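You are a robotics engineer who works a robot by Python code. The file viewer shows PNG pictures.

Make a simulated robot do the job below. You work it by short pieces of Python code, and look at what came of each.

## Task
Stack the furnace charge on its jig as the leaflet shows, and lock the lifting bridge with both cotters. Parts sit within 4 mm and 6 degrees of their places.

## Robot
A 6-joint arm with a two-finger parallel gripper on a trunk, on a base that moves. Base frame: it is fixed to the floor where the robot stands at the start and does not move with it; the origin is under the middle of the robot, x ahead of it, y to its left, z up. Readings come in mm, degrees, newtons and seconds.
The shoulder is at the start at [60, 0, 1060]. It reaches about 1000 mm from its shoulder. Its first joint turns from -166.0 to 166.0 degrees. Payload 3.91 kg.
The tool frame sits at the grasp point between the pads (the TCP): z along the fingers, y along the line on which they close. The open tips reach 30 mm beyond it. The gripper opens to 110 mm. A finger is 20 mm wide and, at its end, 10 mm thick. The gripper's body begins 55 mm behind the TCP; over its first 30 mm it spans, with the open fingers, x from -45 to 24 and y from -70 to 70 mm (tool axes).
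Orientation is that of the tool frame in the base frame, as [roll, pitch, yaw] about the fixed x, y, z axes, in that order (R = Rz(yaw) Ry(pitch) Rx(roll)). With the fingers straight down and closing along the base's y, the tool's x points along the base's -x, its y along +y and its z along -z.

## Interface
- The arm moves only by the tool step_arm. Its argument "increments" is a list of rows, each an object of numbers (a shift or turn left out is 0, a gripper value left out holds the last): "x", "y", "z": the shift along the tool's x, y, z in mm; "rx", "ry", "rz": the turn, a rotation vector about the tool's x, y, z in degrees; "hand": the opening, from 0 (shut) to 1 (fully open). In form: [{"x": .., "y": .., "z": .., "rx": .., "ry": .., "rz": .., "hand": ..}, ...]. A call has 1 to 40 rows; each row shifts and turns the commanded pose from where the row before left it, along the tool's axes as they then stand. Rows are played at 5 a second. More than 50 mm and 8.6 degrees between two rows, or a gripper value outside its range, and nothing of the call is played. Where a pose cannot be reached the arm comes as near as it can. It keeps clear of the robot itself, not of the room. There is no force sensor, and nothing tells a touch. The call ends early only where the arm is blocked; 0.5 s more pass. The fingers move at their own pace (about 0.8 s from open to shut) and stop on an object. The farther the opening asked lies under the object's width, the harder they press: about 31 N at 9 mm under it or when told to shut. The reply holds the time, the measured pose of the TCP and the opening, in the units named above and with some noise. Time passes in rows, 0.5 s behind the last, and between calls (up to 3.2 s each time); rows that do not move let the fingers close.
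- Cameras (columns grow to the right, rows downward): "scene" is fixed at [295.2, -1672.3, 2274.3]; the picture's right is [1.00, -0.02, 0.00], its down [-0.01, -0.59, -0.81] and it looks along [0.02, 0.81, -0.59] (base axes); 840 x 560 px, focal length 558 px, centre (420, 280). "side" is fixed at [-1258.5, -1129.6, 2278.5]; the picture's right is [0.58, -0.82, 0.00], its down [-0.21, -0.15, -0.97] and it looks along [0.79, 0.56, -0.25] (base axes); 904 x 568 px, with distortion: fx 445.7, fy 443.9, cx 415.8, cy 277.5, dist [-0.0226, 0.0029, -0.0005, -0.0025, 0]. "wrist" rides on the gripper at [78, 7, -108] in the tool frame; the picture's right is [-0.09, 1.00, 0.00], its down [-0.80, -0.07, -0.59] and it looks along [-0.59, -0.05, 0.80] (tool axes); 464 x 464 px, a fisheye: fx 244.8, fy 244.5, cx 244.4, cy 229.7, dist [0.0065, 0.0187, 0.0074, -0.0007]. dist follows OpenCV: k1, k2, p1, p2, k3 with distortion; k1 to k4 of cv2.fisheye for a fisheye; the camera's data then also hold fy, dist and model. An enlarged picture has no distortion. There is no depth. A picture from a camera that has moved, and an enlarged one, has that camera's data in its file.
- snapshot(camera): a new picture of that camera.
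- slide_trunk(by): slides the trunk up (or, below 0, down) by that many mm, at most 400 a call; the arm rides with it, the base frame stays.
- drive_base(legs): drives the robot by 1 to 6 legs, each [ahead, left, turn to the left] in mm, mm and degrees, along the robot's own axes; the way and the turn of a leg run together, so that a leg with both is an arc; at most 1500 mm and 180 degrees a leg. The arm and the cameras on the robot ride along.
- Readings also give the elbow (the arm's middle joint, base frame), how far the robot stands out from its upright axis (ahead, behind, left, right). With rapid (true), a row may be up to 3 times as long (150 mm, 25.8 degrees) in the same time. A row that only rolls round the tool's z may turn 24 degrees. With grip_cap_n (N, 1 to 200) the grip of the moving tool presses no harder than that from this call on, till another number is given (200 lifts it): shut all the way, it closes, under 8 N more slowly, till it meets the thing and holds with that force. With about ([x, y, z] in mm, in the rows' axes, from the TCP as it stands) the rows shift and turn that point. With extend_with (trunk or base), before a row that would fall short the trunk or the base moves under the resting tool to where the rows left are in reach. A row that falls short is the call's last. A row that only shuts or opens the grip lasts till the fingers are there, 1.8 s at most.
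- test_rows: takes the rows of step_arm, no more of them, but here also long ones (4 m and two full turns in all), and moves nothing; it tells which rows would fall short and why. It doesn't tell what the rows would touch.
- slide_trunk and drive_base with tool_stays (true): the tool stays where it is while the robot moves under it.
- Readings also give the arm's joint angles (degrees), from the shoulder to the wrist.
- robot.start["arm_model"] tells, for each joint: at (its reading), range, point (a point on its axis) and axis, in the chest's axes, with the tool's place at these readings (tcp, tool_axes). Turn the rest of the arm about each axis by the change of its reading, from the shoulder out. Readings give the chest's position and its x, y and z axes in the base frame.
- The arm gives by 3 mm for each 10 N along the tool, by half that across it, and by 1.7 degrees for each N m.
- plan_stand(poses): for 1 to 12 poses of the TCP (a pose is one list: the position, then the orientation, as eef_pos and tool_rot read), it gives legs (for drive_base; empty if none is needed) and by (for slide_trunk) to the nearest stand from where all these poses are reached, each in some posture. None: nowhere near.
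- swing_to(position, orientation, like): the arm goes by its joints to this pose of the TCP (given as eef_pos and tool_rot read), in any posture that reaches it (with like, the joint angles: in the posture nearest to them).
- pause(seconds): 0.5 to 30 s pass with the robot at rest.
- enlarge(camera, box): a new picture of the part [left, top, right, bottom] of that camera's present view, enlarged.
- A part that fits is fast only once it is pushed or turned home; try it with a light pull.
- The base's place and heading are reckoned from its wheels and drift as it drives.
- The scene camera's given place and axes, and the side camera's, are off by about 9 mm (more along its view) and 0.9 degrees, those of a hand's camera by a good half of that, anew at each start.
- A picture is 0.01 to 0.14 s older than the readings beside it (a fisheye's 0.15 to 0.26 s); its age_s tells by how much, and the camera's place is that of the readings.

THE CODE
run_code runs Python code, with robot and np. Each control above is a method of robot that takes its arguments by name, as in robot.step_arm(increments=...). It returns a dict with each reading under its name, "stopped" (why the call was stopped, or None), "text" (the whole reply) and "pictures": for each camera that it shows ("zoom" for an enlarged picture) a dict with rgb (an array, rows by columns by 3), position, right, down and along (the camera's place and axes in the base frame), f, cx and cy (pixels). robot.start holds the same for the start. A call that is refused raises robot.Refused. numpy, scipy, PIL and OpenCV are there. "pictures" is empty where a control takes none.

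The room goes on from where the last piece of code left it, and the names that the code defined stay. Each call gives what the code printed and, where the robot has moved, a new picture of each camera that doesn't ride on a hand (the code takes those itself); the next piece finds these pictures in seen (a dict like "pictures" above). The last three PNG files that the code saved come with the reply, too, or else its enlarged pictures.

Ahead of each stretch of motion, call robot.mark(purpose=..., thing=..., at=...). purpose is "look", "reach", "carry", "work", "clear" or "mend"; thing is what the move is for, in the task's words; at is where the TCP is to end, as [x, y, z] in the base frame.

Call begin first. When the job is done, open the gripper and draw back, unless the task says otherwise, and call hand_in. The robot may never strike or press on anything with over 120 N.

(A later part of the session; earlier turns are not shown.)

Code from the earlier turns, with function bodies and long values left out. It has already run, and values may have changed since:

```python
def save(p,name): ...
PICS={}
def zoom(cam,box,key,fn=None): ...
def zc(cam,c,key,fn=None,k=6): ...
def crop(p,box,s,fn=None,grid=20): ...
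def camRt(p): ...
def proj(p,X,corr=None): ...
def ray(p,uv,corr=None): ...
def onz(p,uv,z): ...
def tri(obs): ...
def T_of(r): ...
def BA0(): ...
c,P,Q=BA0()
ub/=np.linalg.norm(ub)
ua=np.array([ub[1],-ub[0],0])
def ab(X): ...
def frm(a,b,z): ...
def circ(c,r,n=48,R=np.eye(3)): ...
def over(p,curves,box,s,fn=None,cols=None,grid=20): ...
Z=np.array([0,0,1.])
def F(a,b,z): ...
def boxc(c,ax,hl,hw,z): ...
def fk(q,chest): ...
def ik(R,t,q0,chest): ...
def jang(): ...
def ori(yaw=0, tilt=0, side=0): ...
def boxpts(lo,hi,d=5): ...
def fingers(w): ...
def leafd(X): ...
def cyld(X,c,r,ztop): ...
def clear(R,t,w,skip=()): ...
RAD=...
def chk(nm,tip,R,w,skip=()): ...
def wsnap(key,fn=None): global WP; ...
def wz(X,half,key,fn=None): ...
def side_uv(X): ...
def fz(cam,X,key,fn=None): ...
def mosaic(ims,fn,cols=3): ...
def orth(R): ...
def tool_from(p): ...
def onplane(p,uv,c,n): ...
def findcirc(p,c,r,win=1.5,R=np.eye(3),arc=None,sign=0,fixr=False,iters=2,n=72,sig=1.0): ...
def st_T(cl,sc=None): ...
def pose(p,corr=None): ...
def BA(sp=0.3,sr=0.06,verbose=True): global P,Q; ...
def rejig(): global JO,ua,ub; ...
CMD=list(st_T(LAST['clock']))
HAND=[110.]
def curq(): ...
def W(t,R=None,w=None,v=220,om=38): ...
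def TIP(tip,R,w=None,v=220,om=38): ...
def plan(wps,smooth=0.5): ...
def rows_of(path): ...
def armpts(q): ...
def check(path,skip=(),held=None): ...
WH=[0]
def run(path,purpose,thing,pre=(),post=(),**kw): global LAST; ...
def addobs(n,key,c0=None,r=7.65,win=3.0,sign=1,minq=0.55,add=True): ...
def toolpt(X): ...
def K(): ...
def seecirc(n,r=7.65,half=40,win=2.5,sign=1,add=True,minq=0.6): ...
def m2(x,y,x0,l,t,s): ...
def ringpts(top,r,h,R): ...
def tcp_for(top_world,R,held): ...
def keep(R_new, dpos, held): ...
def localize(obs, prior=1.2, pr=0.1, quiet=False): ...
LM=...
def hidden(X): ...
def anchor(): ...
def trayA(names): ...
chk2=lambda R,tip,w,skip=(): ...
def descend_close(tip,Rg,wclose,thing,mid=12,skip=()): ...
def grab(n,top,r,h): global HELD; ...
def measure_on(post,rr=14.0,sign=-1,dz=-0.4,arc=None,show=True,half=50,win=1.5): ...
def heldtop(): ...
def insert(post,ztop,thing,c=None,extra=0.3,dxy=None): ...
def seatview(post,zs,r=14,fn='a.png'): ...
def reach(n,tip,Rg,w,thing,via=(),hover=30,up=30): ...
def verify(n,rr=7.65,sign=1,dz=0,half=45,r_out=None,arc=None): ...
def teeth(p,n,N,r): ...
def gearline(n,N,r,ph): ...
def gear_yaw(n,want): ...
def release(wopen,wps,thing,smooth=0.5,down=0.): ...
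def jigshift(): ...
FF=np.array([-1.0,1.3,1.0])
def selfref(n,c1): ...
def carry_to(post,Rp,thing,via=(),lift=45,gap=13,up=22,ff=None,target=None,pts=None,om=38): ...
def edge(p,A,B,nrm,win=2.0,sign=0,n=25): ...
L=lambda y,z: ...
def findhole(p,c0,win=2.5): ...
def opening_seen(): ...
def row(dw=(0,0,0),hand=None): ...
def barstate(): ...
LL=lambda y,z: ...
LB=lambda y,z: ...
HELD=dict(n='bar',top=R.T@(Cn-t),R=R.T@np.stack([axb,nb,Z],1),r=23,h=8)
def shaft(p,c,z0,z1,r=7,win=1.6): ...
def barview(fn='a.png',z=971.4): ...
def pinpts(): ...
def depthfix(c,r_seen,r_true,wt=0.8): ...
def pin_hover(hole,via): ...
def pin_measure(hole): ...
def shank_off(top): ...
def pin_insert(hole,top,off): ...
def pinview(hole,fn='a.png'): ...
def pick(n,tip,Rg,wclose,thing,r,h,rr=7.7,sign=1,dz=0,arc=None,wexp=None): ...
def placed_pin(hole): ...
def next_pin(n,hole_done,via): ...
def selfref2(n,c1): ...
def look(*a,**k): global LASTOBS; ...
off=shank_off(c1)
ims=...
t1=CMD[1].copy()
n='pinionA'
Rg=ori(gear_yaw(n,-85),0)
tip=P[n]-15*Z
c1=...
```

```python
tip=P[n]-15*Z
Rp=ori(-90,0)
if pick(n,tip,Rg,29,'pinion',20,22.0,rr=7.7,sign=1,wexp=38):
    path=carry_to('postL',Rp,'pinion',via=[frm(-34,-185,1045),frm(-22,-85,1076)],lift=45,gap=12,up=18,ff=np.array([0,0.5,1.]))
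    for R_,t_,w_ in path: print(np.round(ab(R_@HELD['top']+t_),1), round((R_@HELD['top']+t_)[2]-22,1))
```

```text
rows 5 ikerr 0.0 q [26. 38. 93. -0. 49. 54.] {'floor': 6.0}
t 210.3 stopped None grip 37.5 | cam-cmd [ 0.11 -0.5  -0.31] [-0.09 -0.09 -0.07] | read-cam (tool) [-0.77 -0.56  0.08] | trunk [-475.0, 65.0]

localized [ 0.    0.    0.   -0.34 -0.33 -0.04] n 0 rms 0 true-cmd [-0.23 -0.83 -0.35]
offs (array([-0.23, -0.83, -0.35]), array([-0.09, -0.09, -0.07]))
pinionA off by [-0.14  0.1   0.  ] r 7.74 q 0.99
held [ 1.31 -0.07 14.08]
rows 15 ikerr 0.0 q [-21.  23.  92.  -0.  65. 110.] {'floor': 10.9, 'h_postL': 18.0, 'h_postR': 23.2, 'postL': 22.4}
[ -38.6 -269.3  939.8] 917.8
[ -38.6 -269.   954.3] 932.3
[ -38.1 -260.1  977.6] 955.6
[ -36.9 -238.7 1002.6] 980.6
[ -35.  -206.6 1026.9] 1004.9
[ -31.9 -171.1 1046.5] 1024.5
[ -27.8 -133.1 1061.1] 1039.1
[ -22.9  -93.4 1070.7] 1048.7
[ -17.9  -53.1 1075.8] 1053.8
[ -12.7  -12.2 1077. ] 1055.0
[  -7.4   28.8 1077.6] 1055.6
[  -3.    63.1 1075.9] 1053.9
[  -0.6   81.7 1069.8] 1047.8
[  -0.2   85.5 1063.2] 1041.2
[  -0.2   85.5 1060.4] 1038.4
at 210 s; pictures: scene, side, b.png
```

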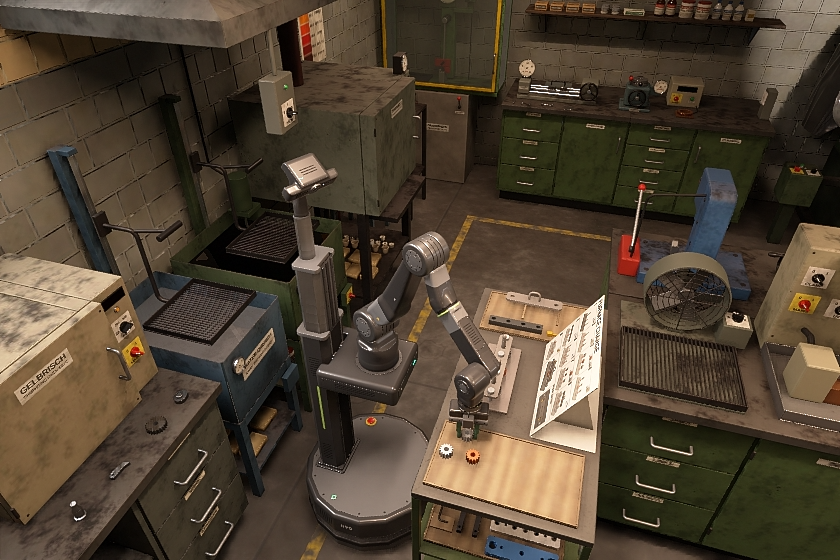

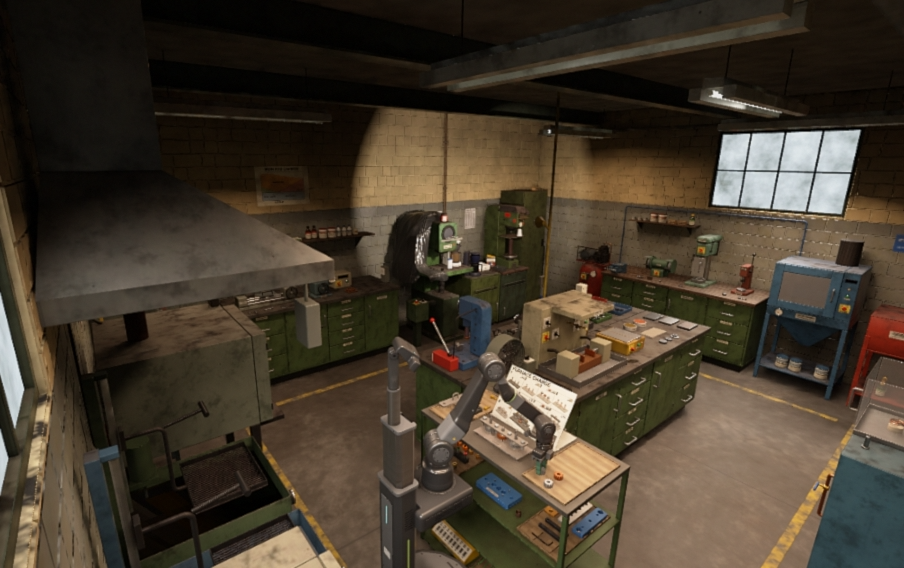

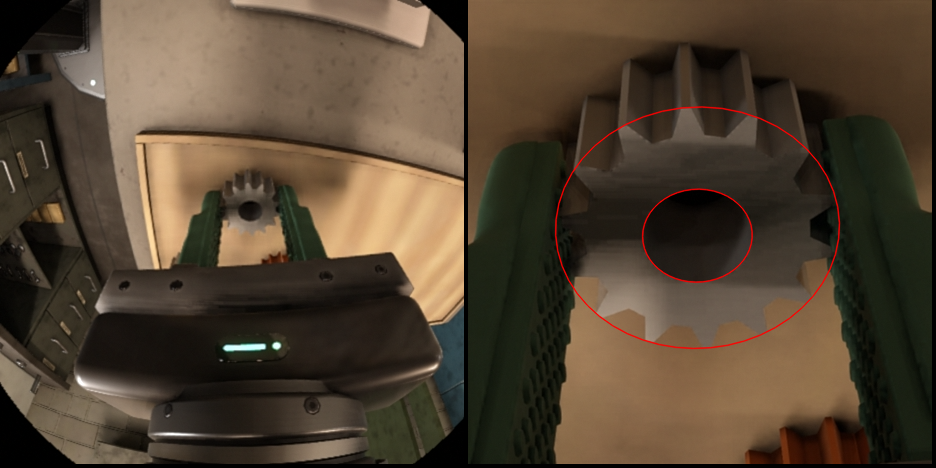

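```python
for m in ['pinj1','pinj3','pinj5','pinj7']:
    key=K()+'_sc'+m; p=fz('scene',P[m],key); c_,r_,q_,_=findcirc(p,P[m],10.0,win=1.2,sign=-1,iters=3); print(m,c_-P[m],round(r_,2),round(q_,2))
run(path,'carry','pinion'); look(); anchor(); c1=measure_on('postL',rr=7.7,sign=1,dz=0,half=55)
```

```text
pinj1 [1.2  1.08 0.  ] 10.07 0.89
pinj3 [-0.51  0.95  0.  ] 9.93 0.86
pinj5 [0.94 0.15 0.  ] 10.05 0.93
pinj7 [-0.43  0.15  0.  ] 9.95 0.94
t 214.4 stopped None grip 37.5 | cam-cmd [-0.5  -0.71 -0.44] [-0.   -0.11  0.2 ] | read-cam (tool) [ 2.25 -1.3  -0.56] | trunk [-475.0, 65.0]
  postL [0.65 0.75] 4.0 0.63 REJ;  postM [-0.46 -0.33] 4.02 0.96 ;
localized [ 0.   -0.01  0.01  0.12  1.46  0.13] n 1 rms 0.07 true-cmd [-0.39  0.74 -0.31]
held moved in grip [ 0.02 -0.05  0.  ] r 7.69 q 0.97 tilt [ 0.11 -0.04]
need [  0.35  -1.2  -34.69]
at 214 s; pictures: scene, side, a.png
```

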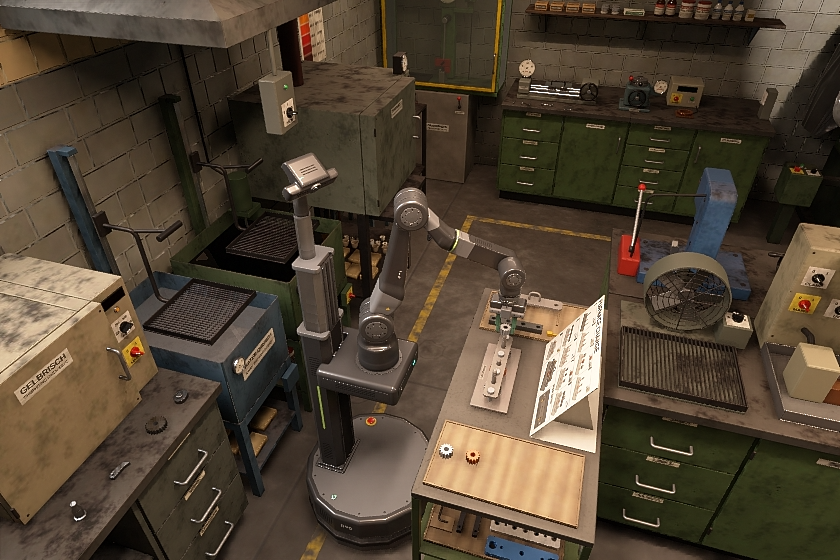

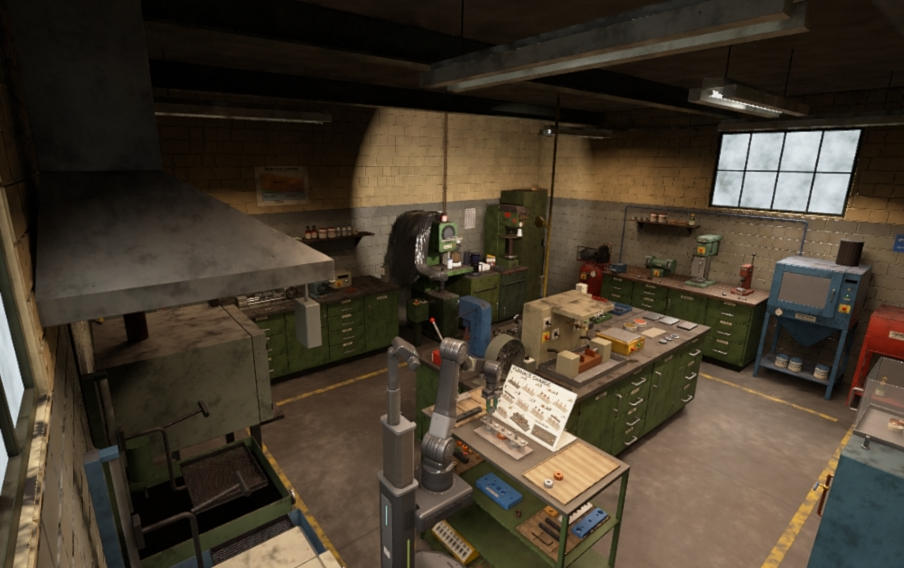

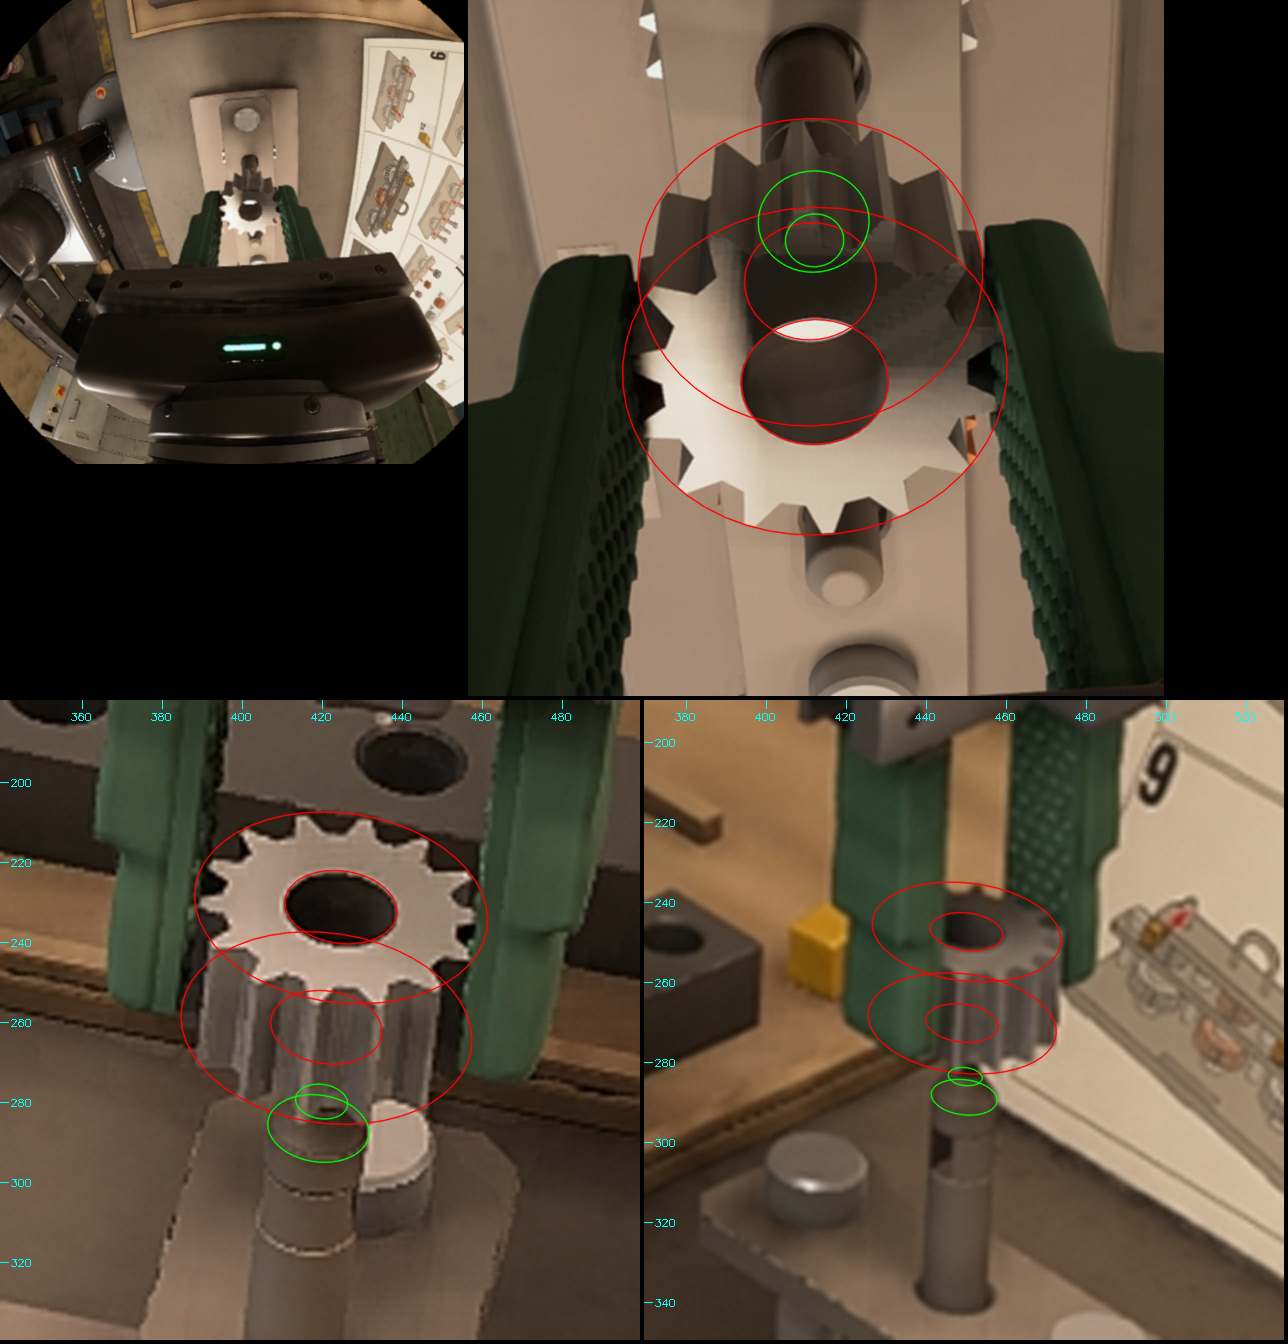

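```python
for m,d in [('pinj1',[1.0,0.9]),('pinj3',[-0.5,0.8]),('pinj5',[0.9,0.15]),('pinj7',[-0.4,0.15])]:
    P[m]=P[m]+np.r_[d,0]; LM[m]=(10.0,-1)
insert('postL',994.2,'pinion',c1,extra=1.0); look(); anchor(); print(heldtop()); seatview('postL',[972.2,994.2],20)
```

```text
shift [ 0.35 -1.2   0.  ] gap 12.7 dz -66.9
rows 9 ikerr 0.0 q [-21.  29.  97.  -0.  55. 110.] {'postL': 11.8, 'pinj3': 24.5}
t 216.4 stopped None grip 37.5 | cam-cmd [ 0.24 -0.59  1.31] [-0.13 -0.13  0.17] | read-cam (tool) [ 1.4  -0.5   0.59] | trunk [-475.0, 65.0]
  postL [-0.36  1.29] 3.59 0.91 ;  pinj1 [-0.04 -0.12] 10.18 0.65 REJ;  pinj3 [-0.51  0.38] 9.92 1.0 ;
localized [ 0.15  0.   -0.03  0.4  -0.24 -0.13] n 2 rms 1.74 true-cmd [ 0.64 -0.83  1.18]
[ 615.91 -284.85  994.38]
at 216 s; pictures: scene, side, a.png
```

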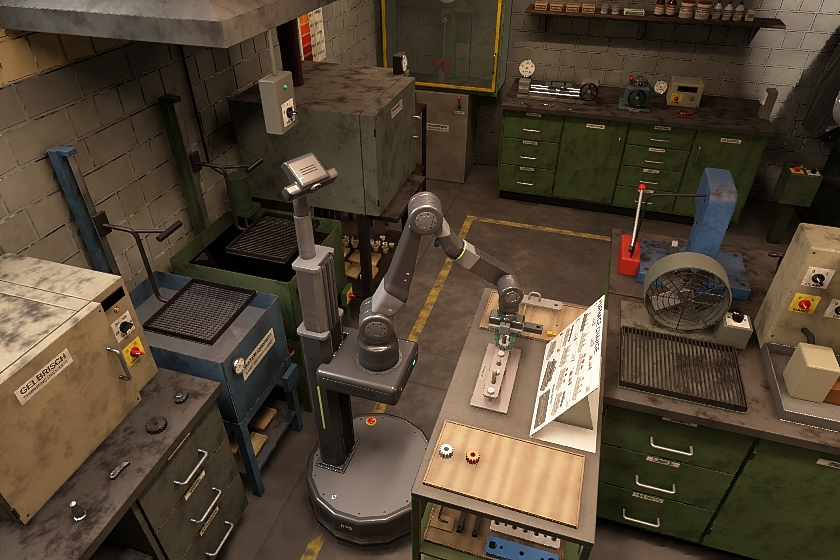

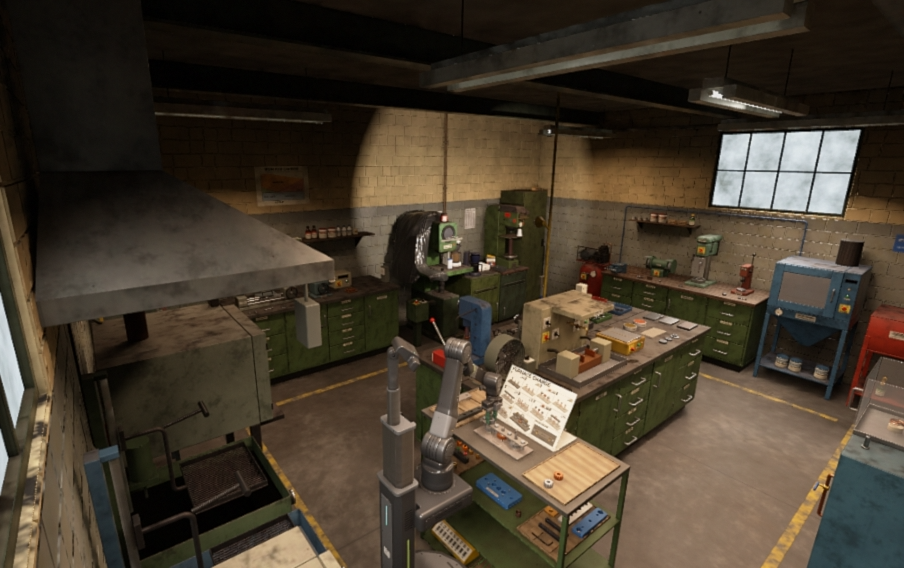

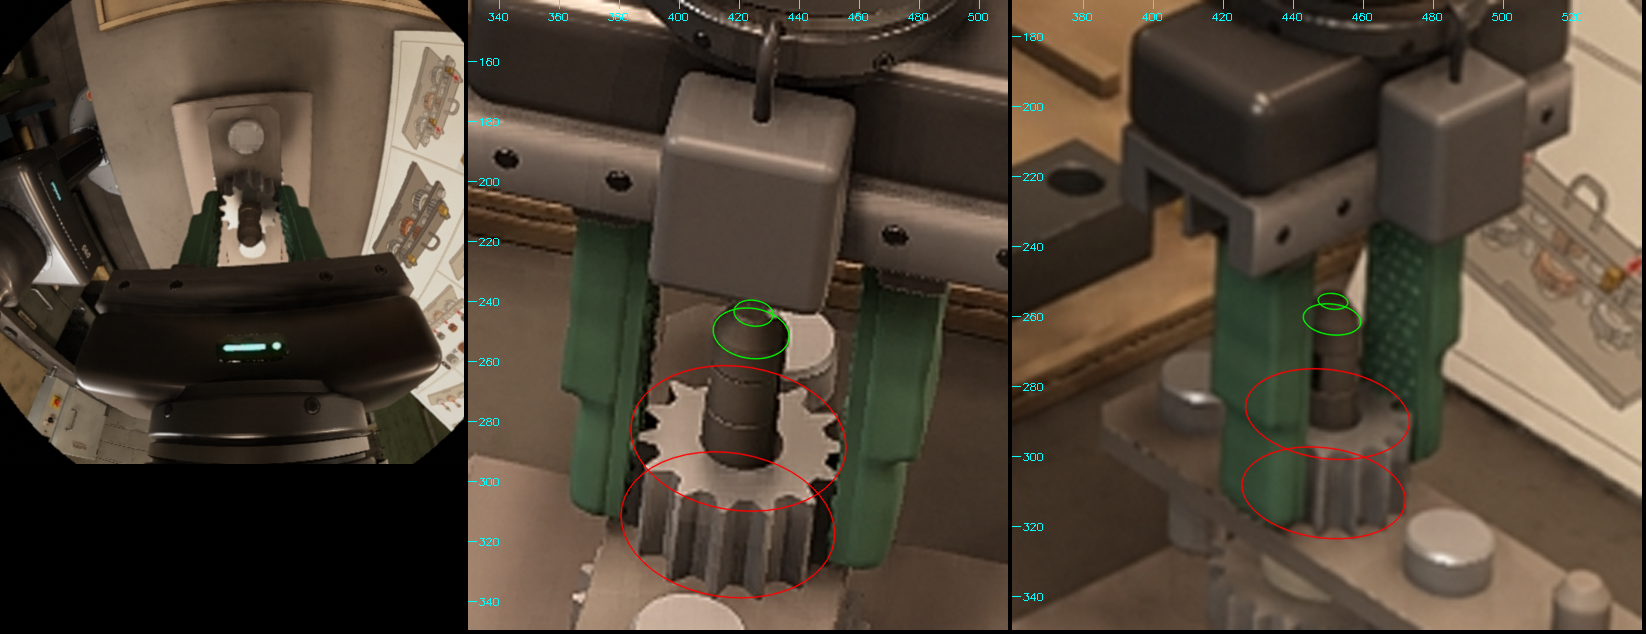

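```python
def next_pinion(n,post,via):
    global Rg
    t1=CMD[1].copy(); up=max(P[post][2]+20-(t1[2]-30),40)
    m='pn'+post; P[m]=np.r_[P[post][:2],994.2]; RAD.pop(m,None)
    Rg=ori(gear_yaw(n,-85),0); tip=P[n]-15*Z
    HAND[0]=56; WH[0]=0
    path=plan([W(t1+[0,0,up],v=170)]+list(via)+[TIP(tip+[0,0,58],Rg,56),TIP(tip+[0,0,30],Rg,v=90)]); check(path)
    return path,m
def split_run(path,k,thing1,thing2):
    pass
t1=CMD[1].copy()
release(56,[W(t1+[0,0,56],v=170),W(t1-12*ub-3*ua+[0,0,72])],'pinion'); localize([],quiet=True); anchor()
P['pnL']=np.r_[P['postL'][:2],994.2]; RAD['pnL']=20; seatview('postL',[972.2,994.2],20,'c.png')
n='pinionO'; Rg=ori(gear_yaw(n,-85),0); tip=P[n]-15*Z
if reach(n,tip,Rg,56,'copper pinion',via=[TIP(frm(-6,-135,1054),Rg,56)],hover=30,up=28):
    c1=verify(n,rr=7.7,sign=1)
    if np.linalg.norm(c1-P[n])<3: selfref2(n,c1)
```

```text
rows 5 ikerr 0.0 q [-19.  22.  92.  -0.  66. 109.] {'postL': 20.1}
t 218.4 stopped None grip 55.8 | cam-cmd [-0.59 -0.21 -0.96] [-0.18 -0.04 -0.06] | read-cam (tool) [2.25 0.22 0.89] | trunk [-475.0, 65.0]
rows 14 ikerr 0.0 q [32. 42. 79.  0. 59. 49.] {'pinionO': 17.0, 'pinionB': 24.1}
t 222.1 stopped None grip 55.8 | cam-cmd [-0.95  0.95  1.52] [-0.13 -0.01 -0.11] | read-cam (tool) [-0.8   0.2  -0.74] | trunk [-475.0, 65.0]
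  pinionB [1.03 1.31] 7.68 1.0 ;
localized [-0.01  0.02  0.02 -0.55 -1.4   1.07] n 1 rms 0.17 true-cmd [-1.5  -0.44  2.59]
offs (array([-1.5 , -0.44,  2.59]), array([-0.14,  0.01, -0.09]))
pinionO off by [ 0.05 -0.15  0.  ] r 7.75 q 1.0
localized [-0.    0.03  0.04 -0.62 -1.38  0.88] n 2 rms 0.3 true-cmd [-1.57 -0.43  2.4 ]
at 222 s; pictures: scene, side, c.png, a.png
```

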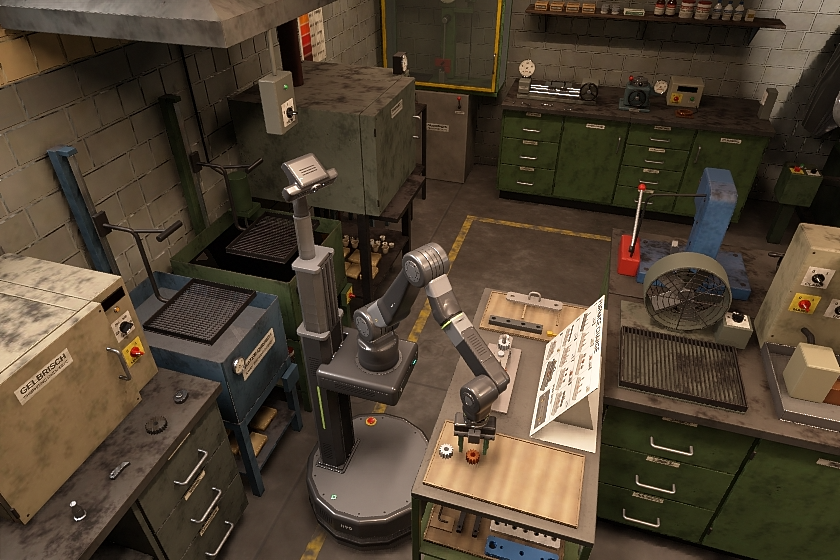

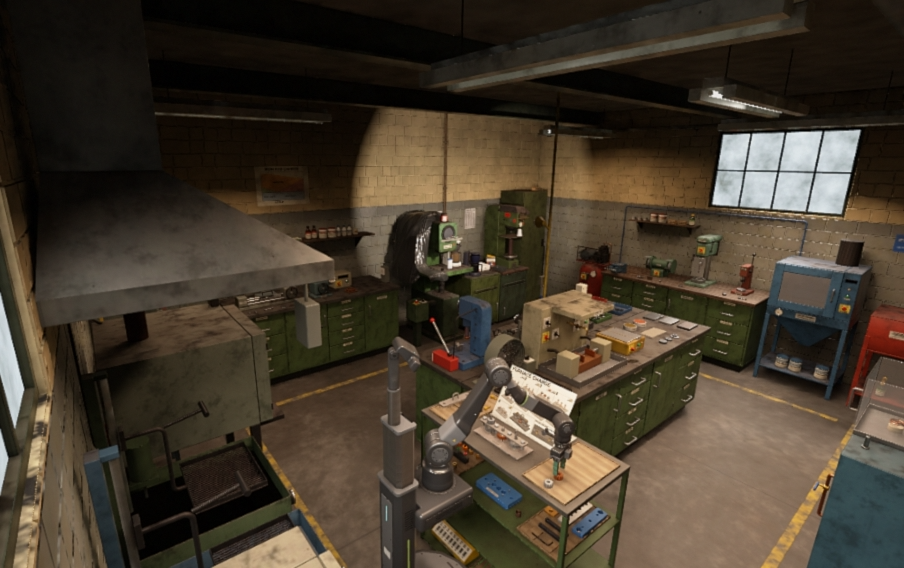

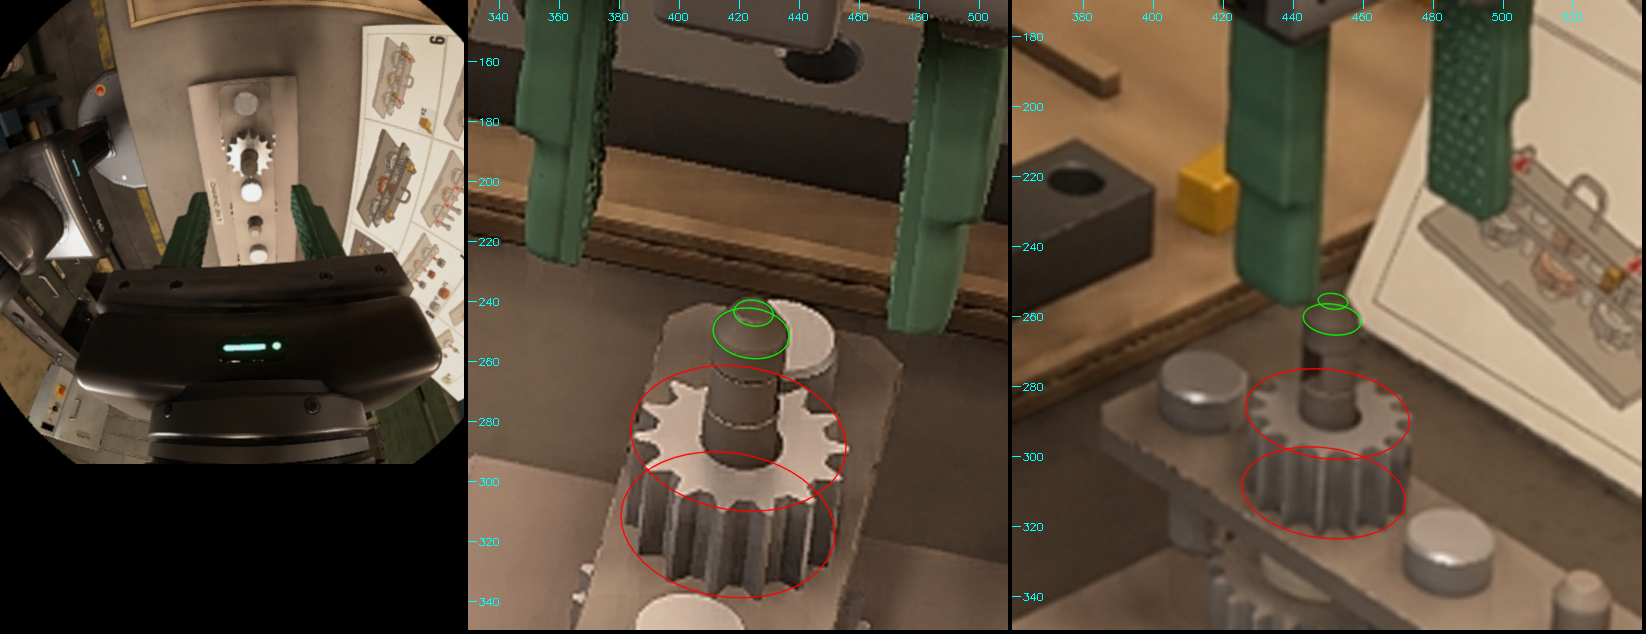

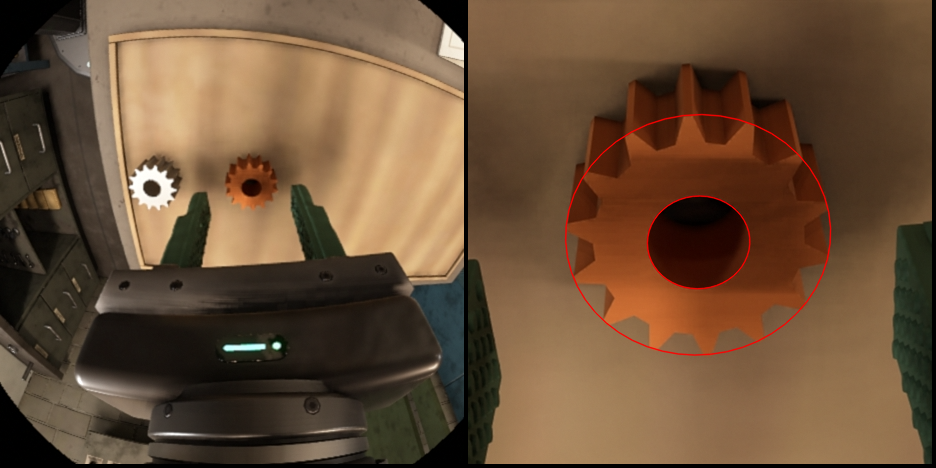

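```python
tip=P[n]-15*Z
if pick(n,tip,Rg,29,'copper pinion',20,22.0,rr=7.7,sign=1,wexp=37.6):
    path=carry_to('postM',Rp,'copper pinion',via=[frm(-12,-205,1048),frm(-10,-95,1074),frm(-3,-25,1068)],lift=45,gap=12,up=20,ff=np.array([0,0.5,1.]))
    for R_,t_,w_ in path: print(np.round(ab(R_@HELD['top']+t_),1), round((R_@HELD['top']+t_)[2]-22,1))
```

```text
rows 5 ikerr 0.0 q [32. 45. 80.  0. 55. 49.] {'pinionB': 18.3, 'floor': 6.0}
t 224.3 stopped None grip 37.8 | cam-cmd [ 1.51 -1.38 -2.07] [-0.01  0.23 -0.18] | read-cam (tool) [ 1.07  0.24 -1.33] | trunk [-475.0, 65.0]
  pinionB [ 0.22 -0.97] 7.73 1.0 ;
localized [ 0.   -0.   -0.01 -0.11  1.38  0.54] n 1 rms 0.09 true-cmd [ 1.4   0.   -1.53]
offs (array([ 1.4 ,  0.  , -1.53]), array([-0.  ,  0.23, -0.19]))
pinionO off by [ 1.17 -0.39  0.  ] r 7.74 q 0.97
held [-0.1  -0.09 12.99]
rows 14 ikerr 0.0 q [-10.  25.  96.  -0.  59.  99.] {'floor': 10.1, 'h_postM': 18.0, 'h_postR': 21.2, 'postM': 21.5}
[  -4.6 -340.5  940.1] 918.1
[  -4.7 -339.6  955.5] 933.5
[  -5.4 -327.1  978.1] 956.1
[  -6.9 -299.5  999.9] 977.9
[  -9.  -260.7 1019.9] 997.9
[ -10.7 -220.7 1038.3] 1016.3
[ -11.2 -179.4 1053. ] 1031.0
[ -10.7 -136.8 1063.8] 1041.8
[  -8.7  -93.5 1069.5] 1047.5
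[  -5.5  -51.  1067.4] 1045.4
[  -2.1  -18.3 1054.8] 1032.8
[  -0.4   -2.1 1039.1] 1017.1
[  -0.1    0.5 1029.6] 1007.6
[  -0.1    0.5 1026.6] 1004.6
at 224 s; pictures: scene, side, b.png
```

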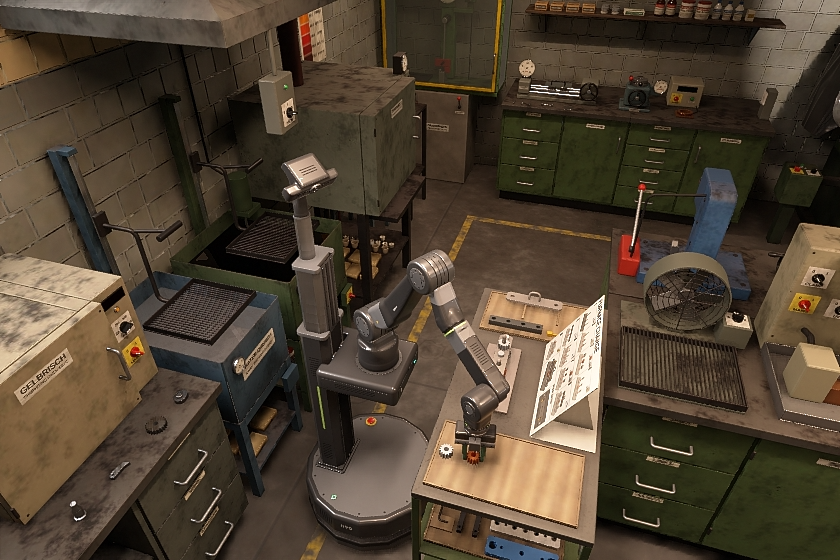

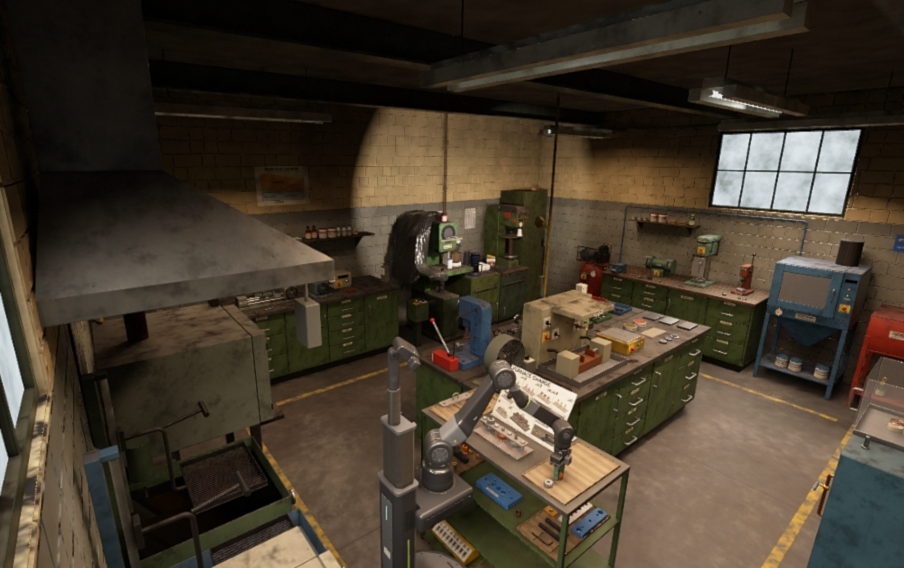

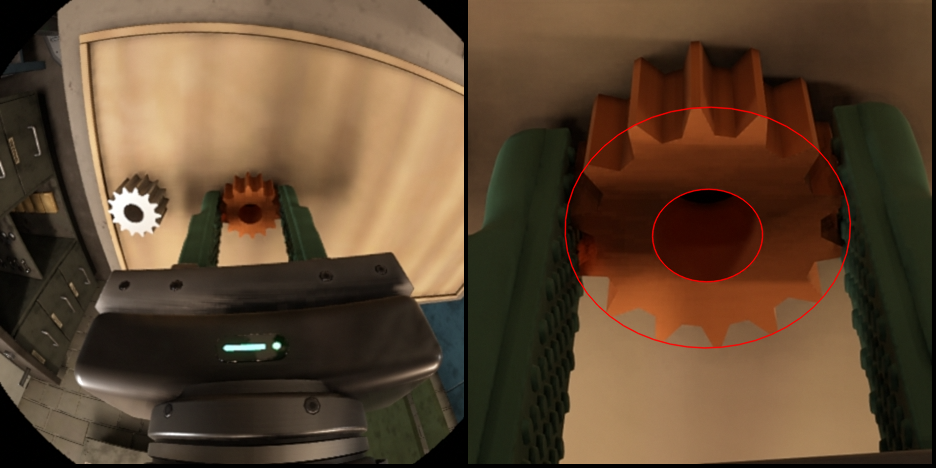

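```python
run(path,'carry','copper pinion'); look(['postL','postR','pinj3','pinj5','pinj1']); anchor(); c1=measure_on('postM',rr=7.7,sign=1,dz=0,half=55)
```

```text
t 228.0 stopped None grip 37.8 | cam-cmd [0.4  1.54 0.31] [-0.1   0.13  0.18] | read-cam (tool) [-1.35  0.61 -0.31] | trunk [-475.0, 65.0]
  postL [-0.37 -0.7 ] 3.74 1.0 ;  pinj3 [-0.41 -1.54] 10.26 0.66 REJ;  pinj5 [-0.32 -1.42] 9.77 0.78 ;
localized [ 0.02  0.01 -0.07  0.31  0.   -0.66] n 2 rms 0.29 true-cmd [ 0.7   1.55 -0.35]
held moved in grip [-0.05  0.05  0.  ] r 7.7 q 0.97 tilt [-0.11 -0.08]
need [ -0.62  -2.08 -34.66]
at 228 s; pictures: scene, side, a.png
```

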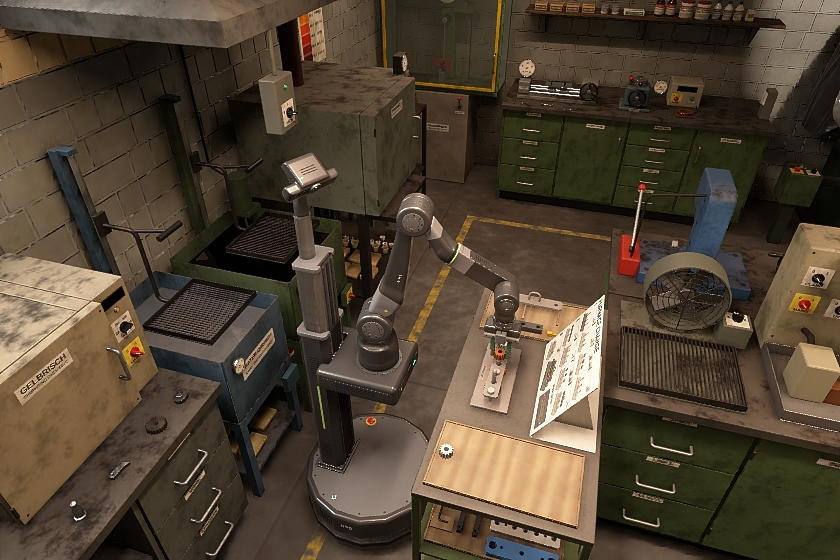

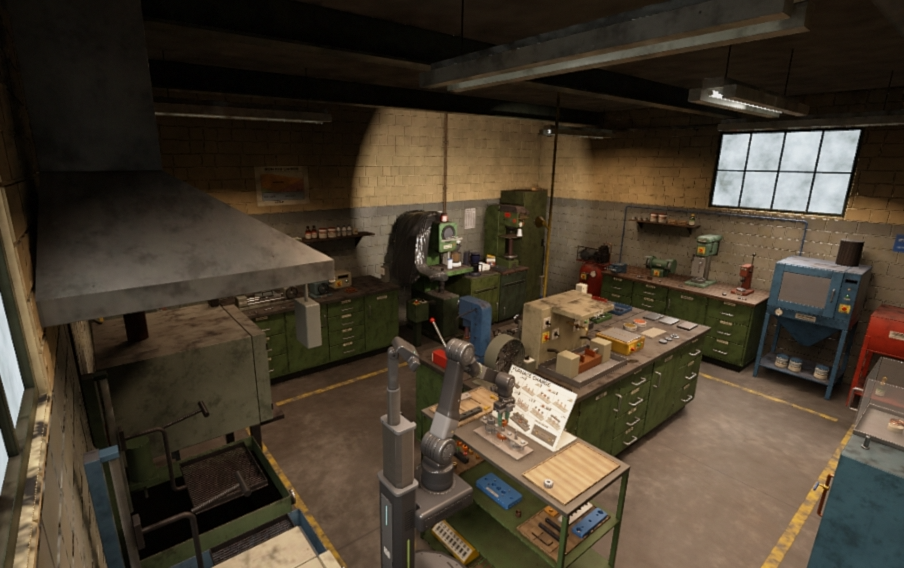

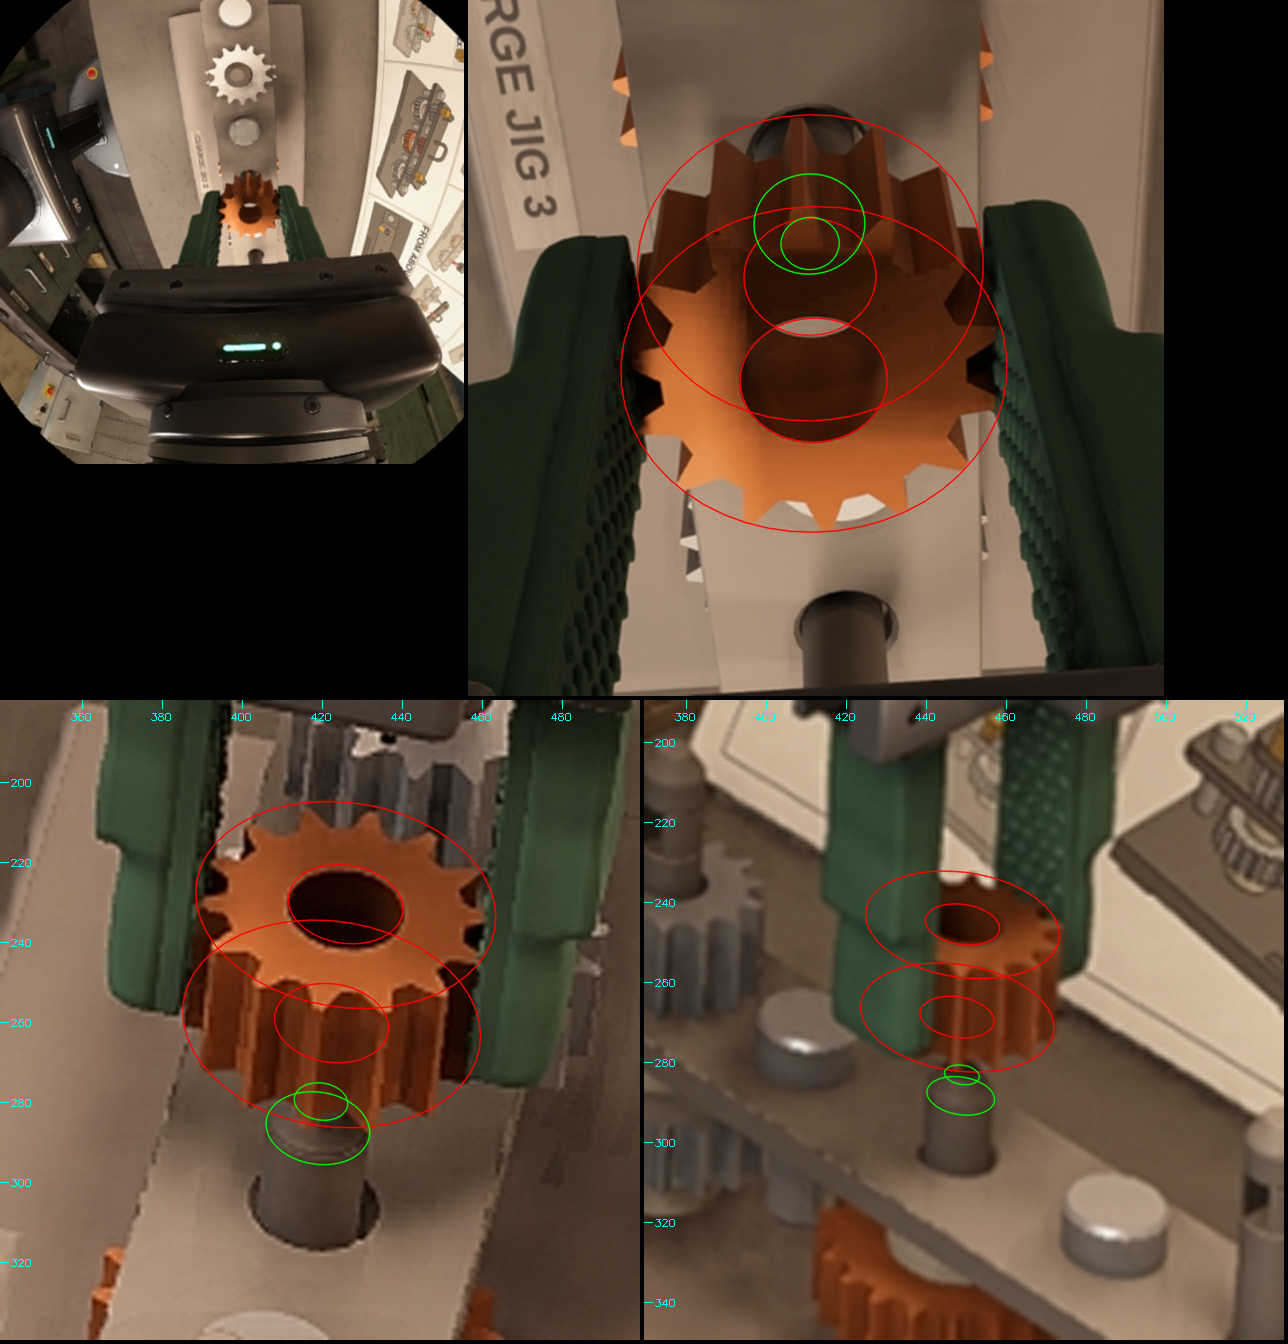

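```python
insert('postM',994.2,'copper pinion',c1,extra=1.0,dxy=[-0.5,-1.8]); LM.pop('postM',None); look(['postL','postR','pinj3','pinj5']); anchor(); print(heldtop()); seatview('postM',[972.2,994.2],20)
```

```text
shift [-0.5 -1.8  0. ] gap 12.7 dz -33.0
rows 7 ikerr 0.0 q [-10.  28.  98.  -0.  54.  99.] {'postM': 11.7}
t 229.6 stopped None grip 37.8 | cam-cmd [ 0.16 -0.17  0.99] [0.08 0.17 0.21] | read-cam (tool) [-0.86 -0.67 -0.32] | trunk [-475.0, 65.0]
  postL [0.06 0.18] 3.66 1.0 ;  pinj3 [-0.02  0.11] 9.84 0.81 ;  pinj5 [0.52 0.96] 9.85 1.0 ;
localized [-0.01 -0.   -0.06 -0.57 -0.46  0.95] n 3 rms 1.3 true-cmd [-0.41 -0.63  1.94]
[ 588.09 -365.01  995.14]
at 230 s; pictures: scene, side, a.png
```

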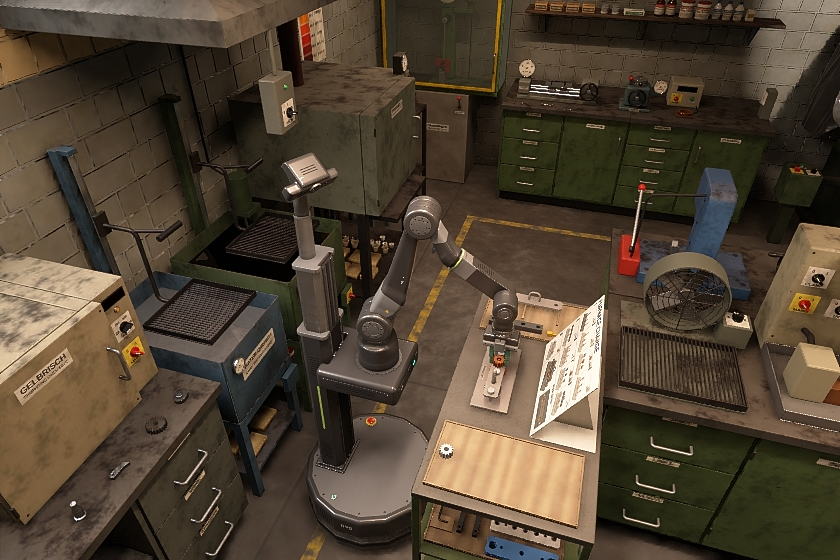

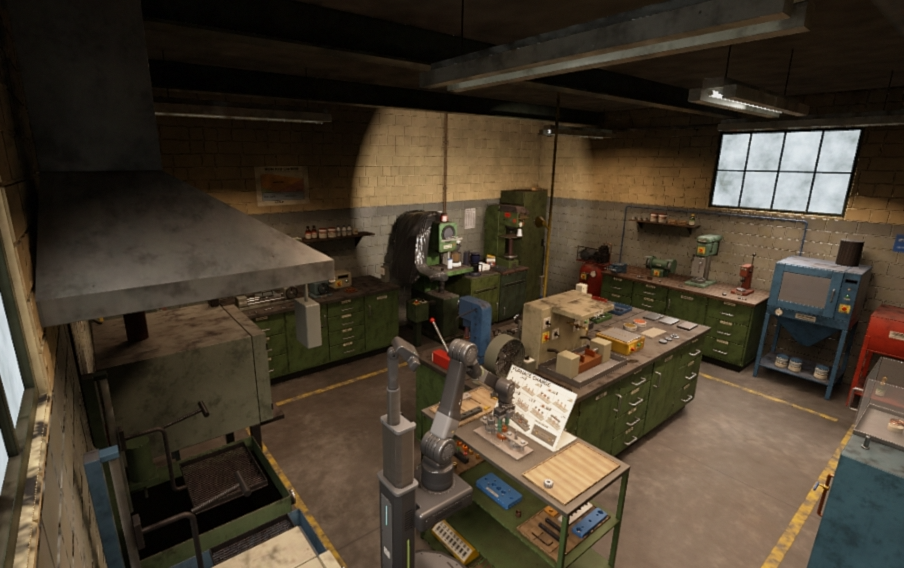

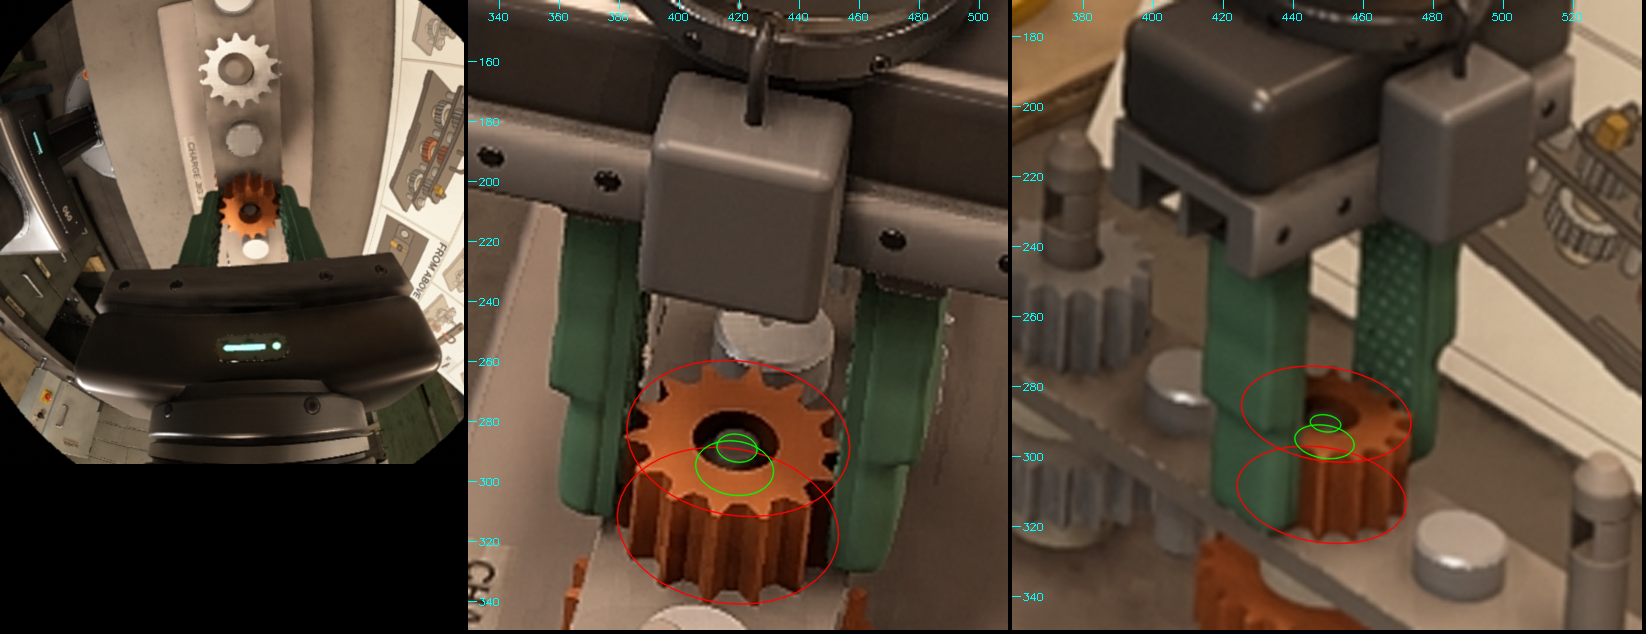

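```python
t1=CMD[1].copy()
release(56,[W(t1+[0,0,48],v=170),W(t1-12*ub-6*ua+[0,0,66])],'copper pinion',down=0.6); localize([],quiet=True); anchor()
P['pnM']=np.r_[P['postM'][:2],994.2]; RAD['pnM']=20; seatview('postM',[972.2,994.2],20,'c.png')
n='pinionB'; Rg=ori(gear_yaw(n,-85),0); tip=P[n]-13*Z
if reach(n,tip,Rg,56,'pinion',via=[TIP(frm(-35,-135,1052),Rg,56)],hover=28,up=28):
    c1=verify(n,rr=7.7,sign=1)
    if np.linalg.norm(c1-P[n])<3: selfref2(n,c1)
```

```text
rows 5 ikerr 0.0 q [-8. 21. 94. -0. 64. 98.] {'postM': 21.0}
t 231.8 stopped None grip 55.6 | cam-cmd [-0.45 -0.53 -1.86] [-0.09 -0.07 -0.09] | read-cam (tool) [ 0.63 -1.16  1.26] | trunk [-475.0, 65.0]
rows 12 ikerr 0.0 q [37. 37. 89.  0. 54. 42.] {'postR': 22.4, 'pinionB': 17.0}
t 235.3 stopped None grip 55.6 | cam-cmd [-0.7  -2.21 -0.66] [-0.25  0.06  0.11] | read-cam (tool) [ 1.85  0.65 -0.57] | trunk [-475.0, 65.0]

localized [0.   0.   0.   0.45 0.87 0.28] n 0 rms 0 true-cmd [-0.26 -1.34 -0.38]
offs (array([-0.26, -1.34, -0.38]), array([-0.25,  0.06,  0.11]))
pinionB off by [0.72 0.28 0.  ] r 7.69 q 0.98
localized [-0.    0.01  0.   -0.24  0.66  0.39] n 1 rms 0.08 true-cmd [-0.94 -1.55 -0.27]
at 235 s; pictures: scene, side, c.png, a.png
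```

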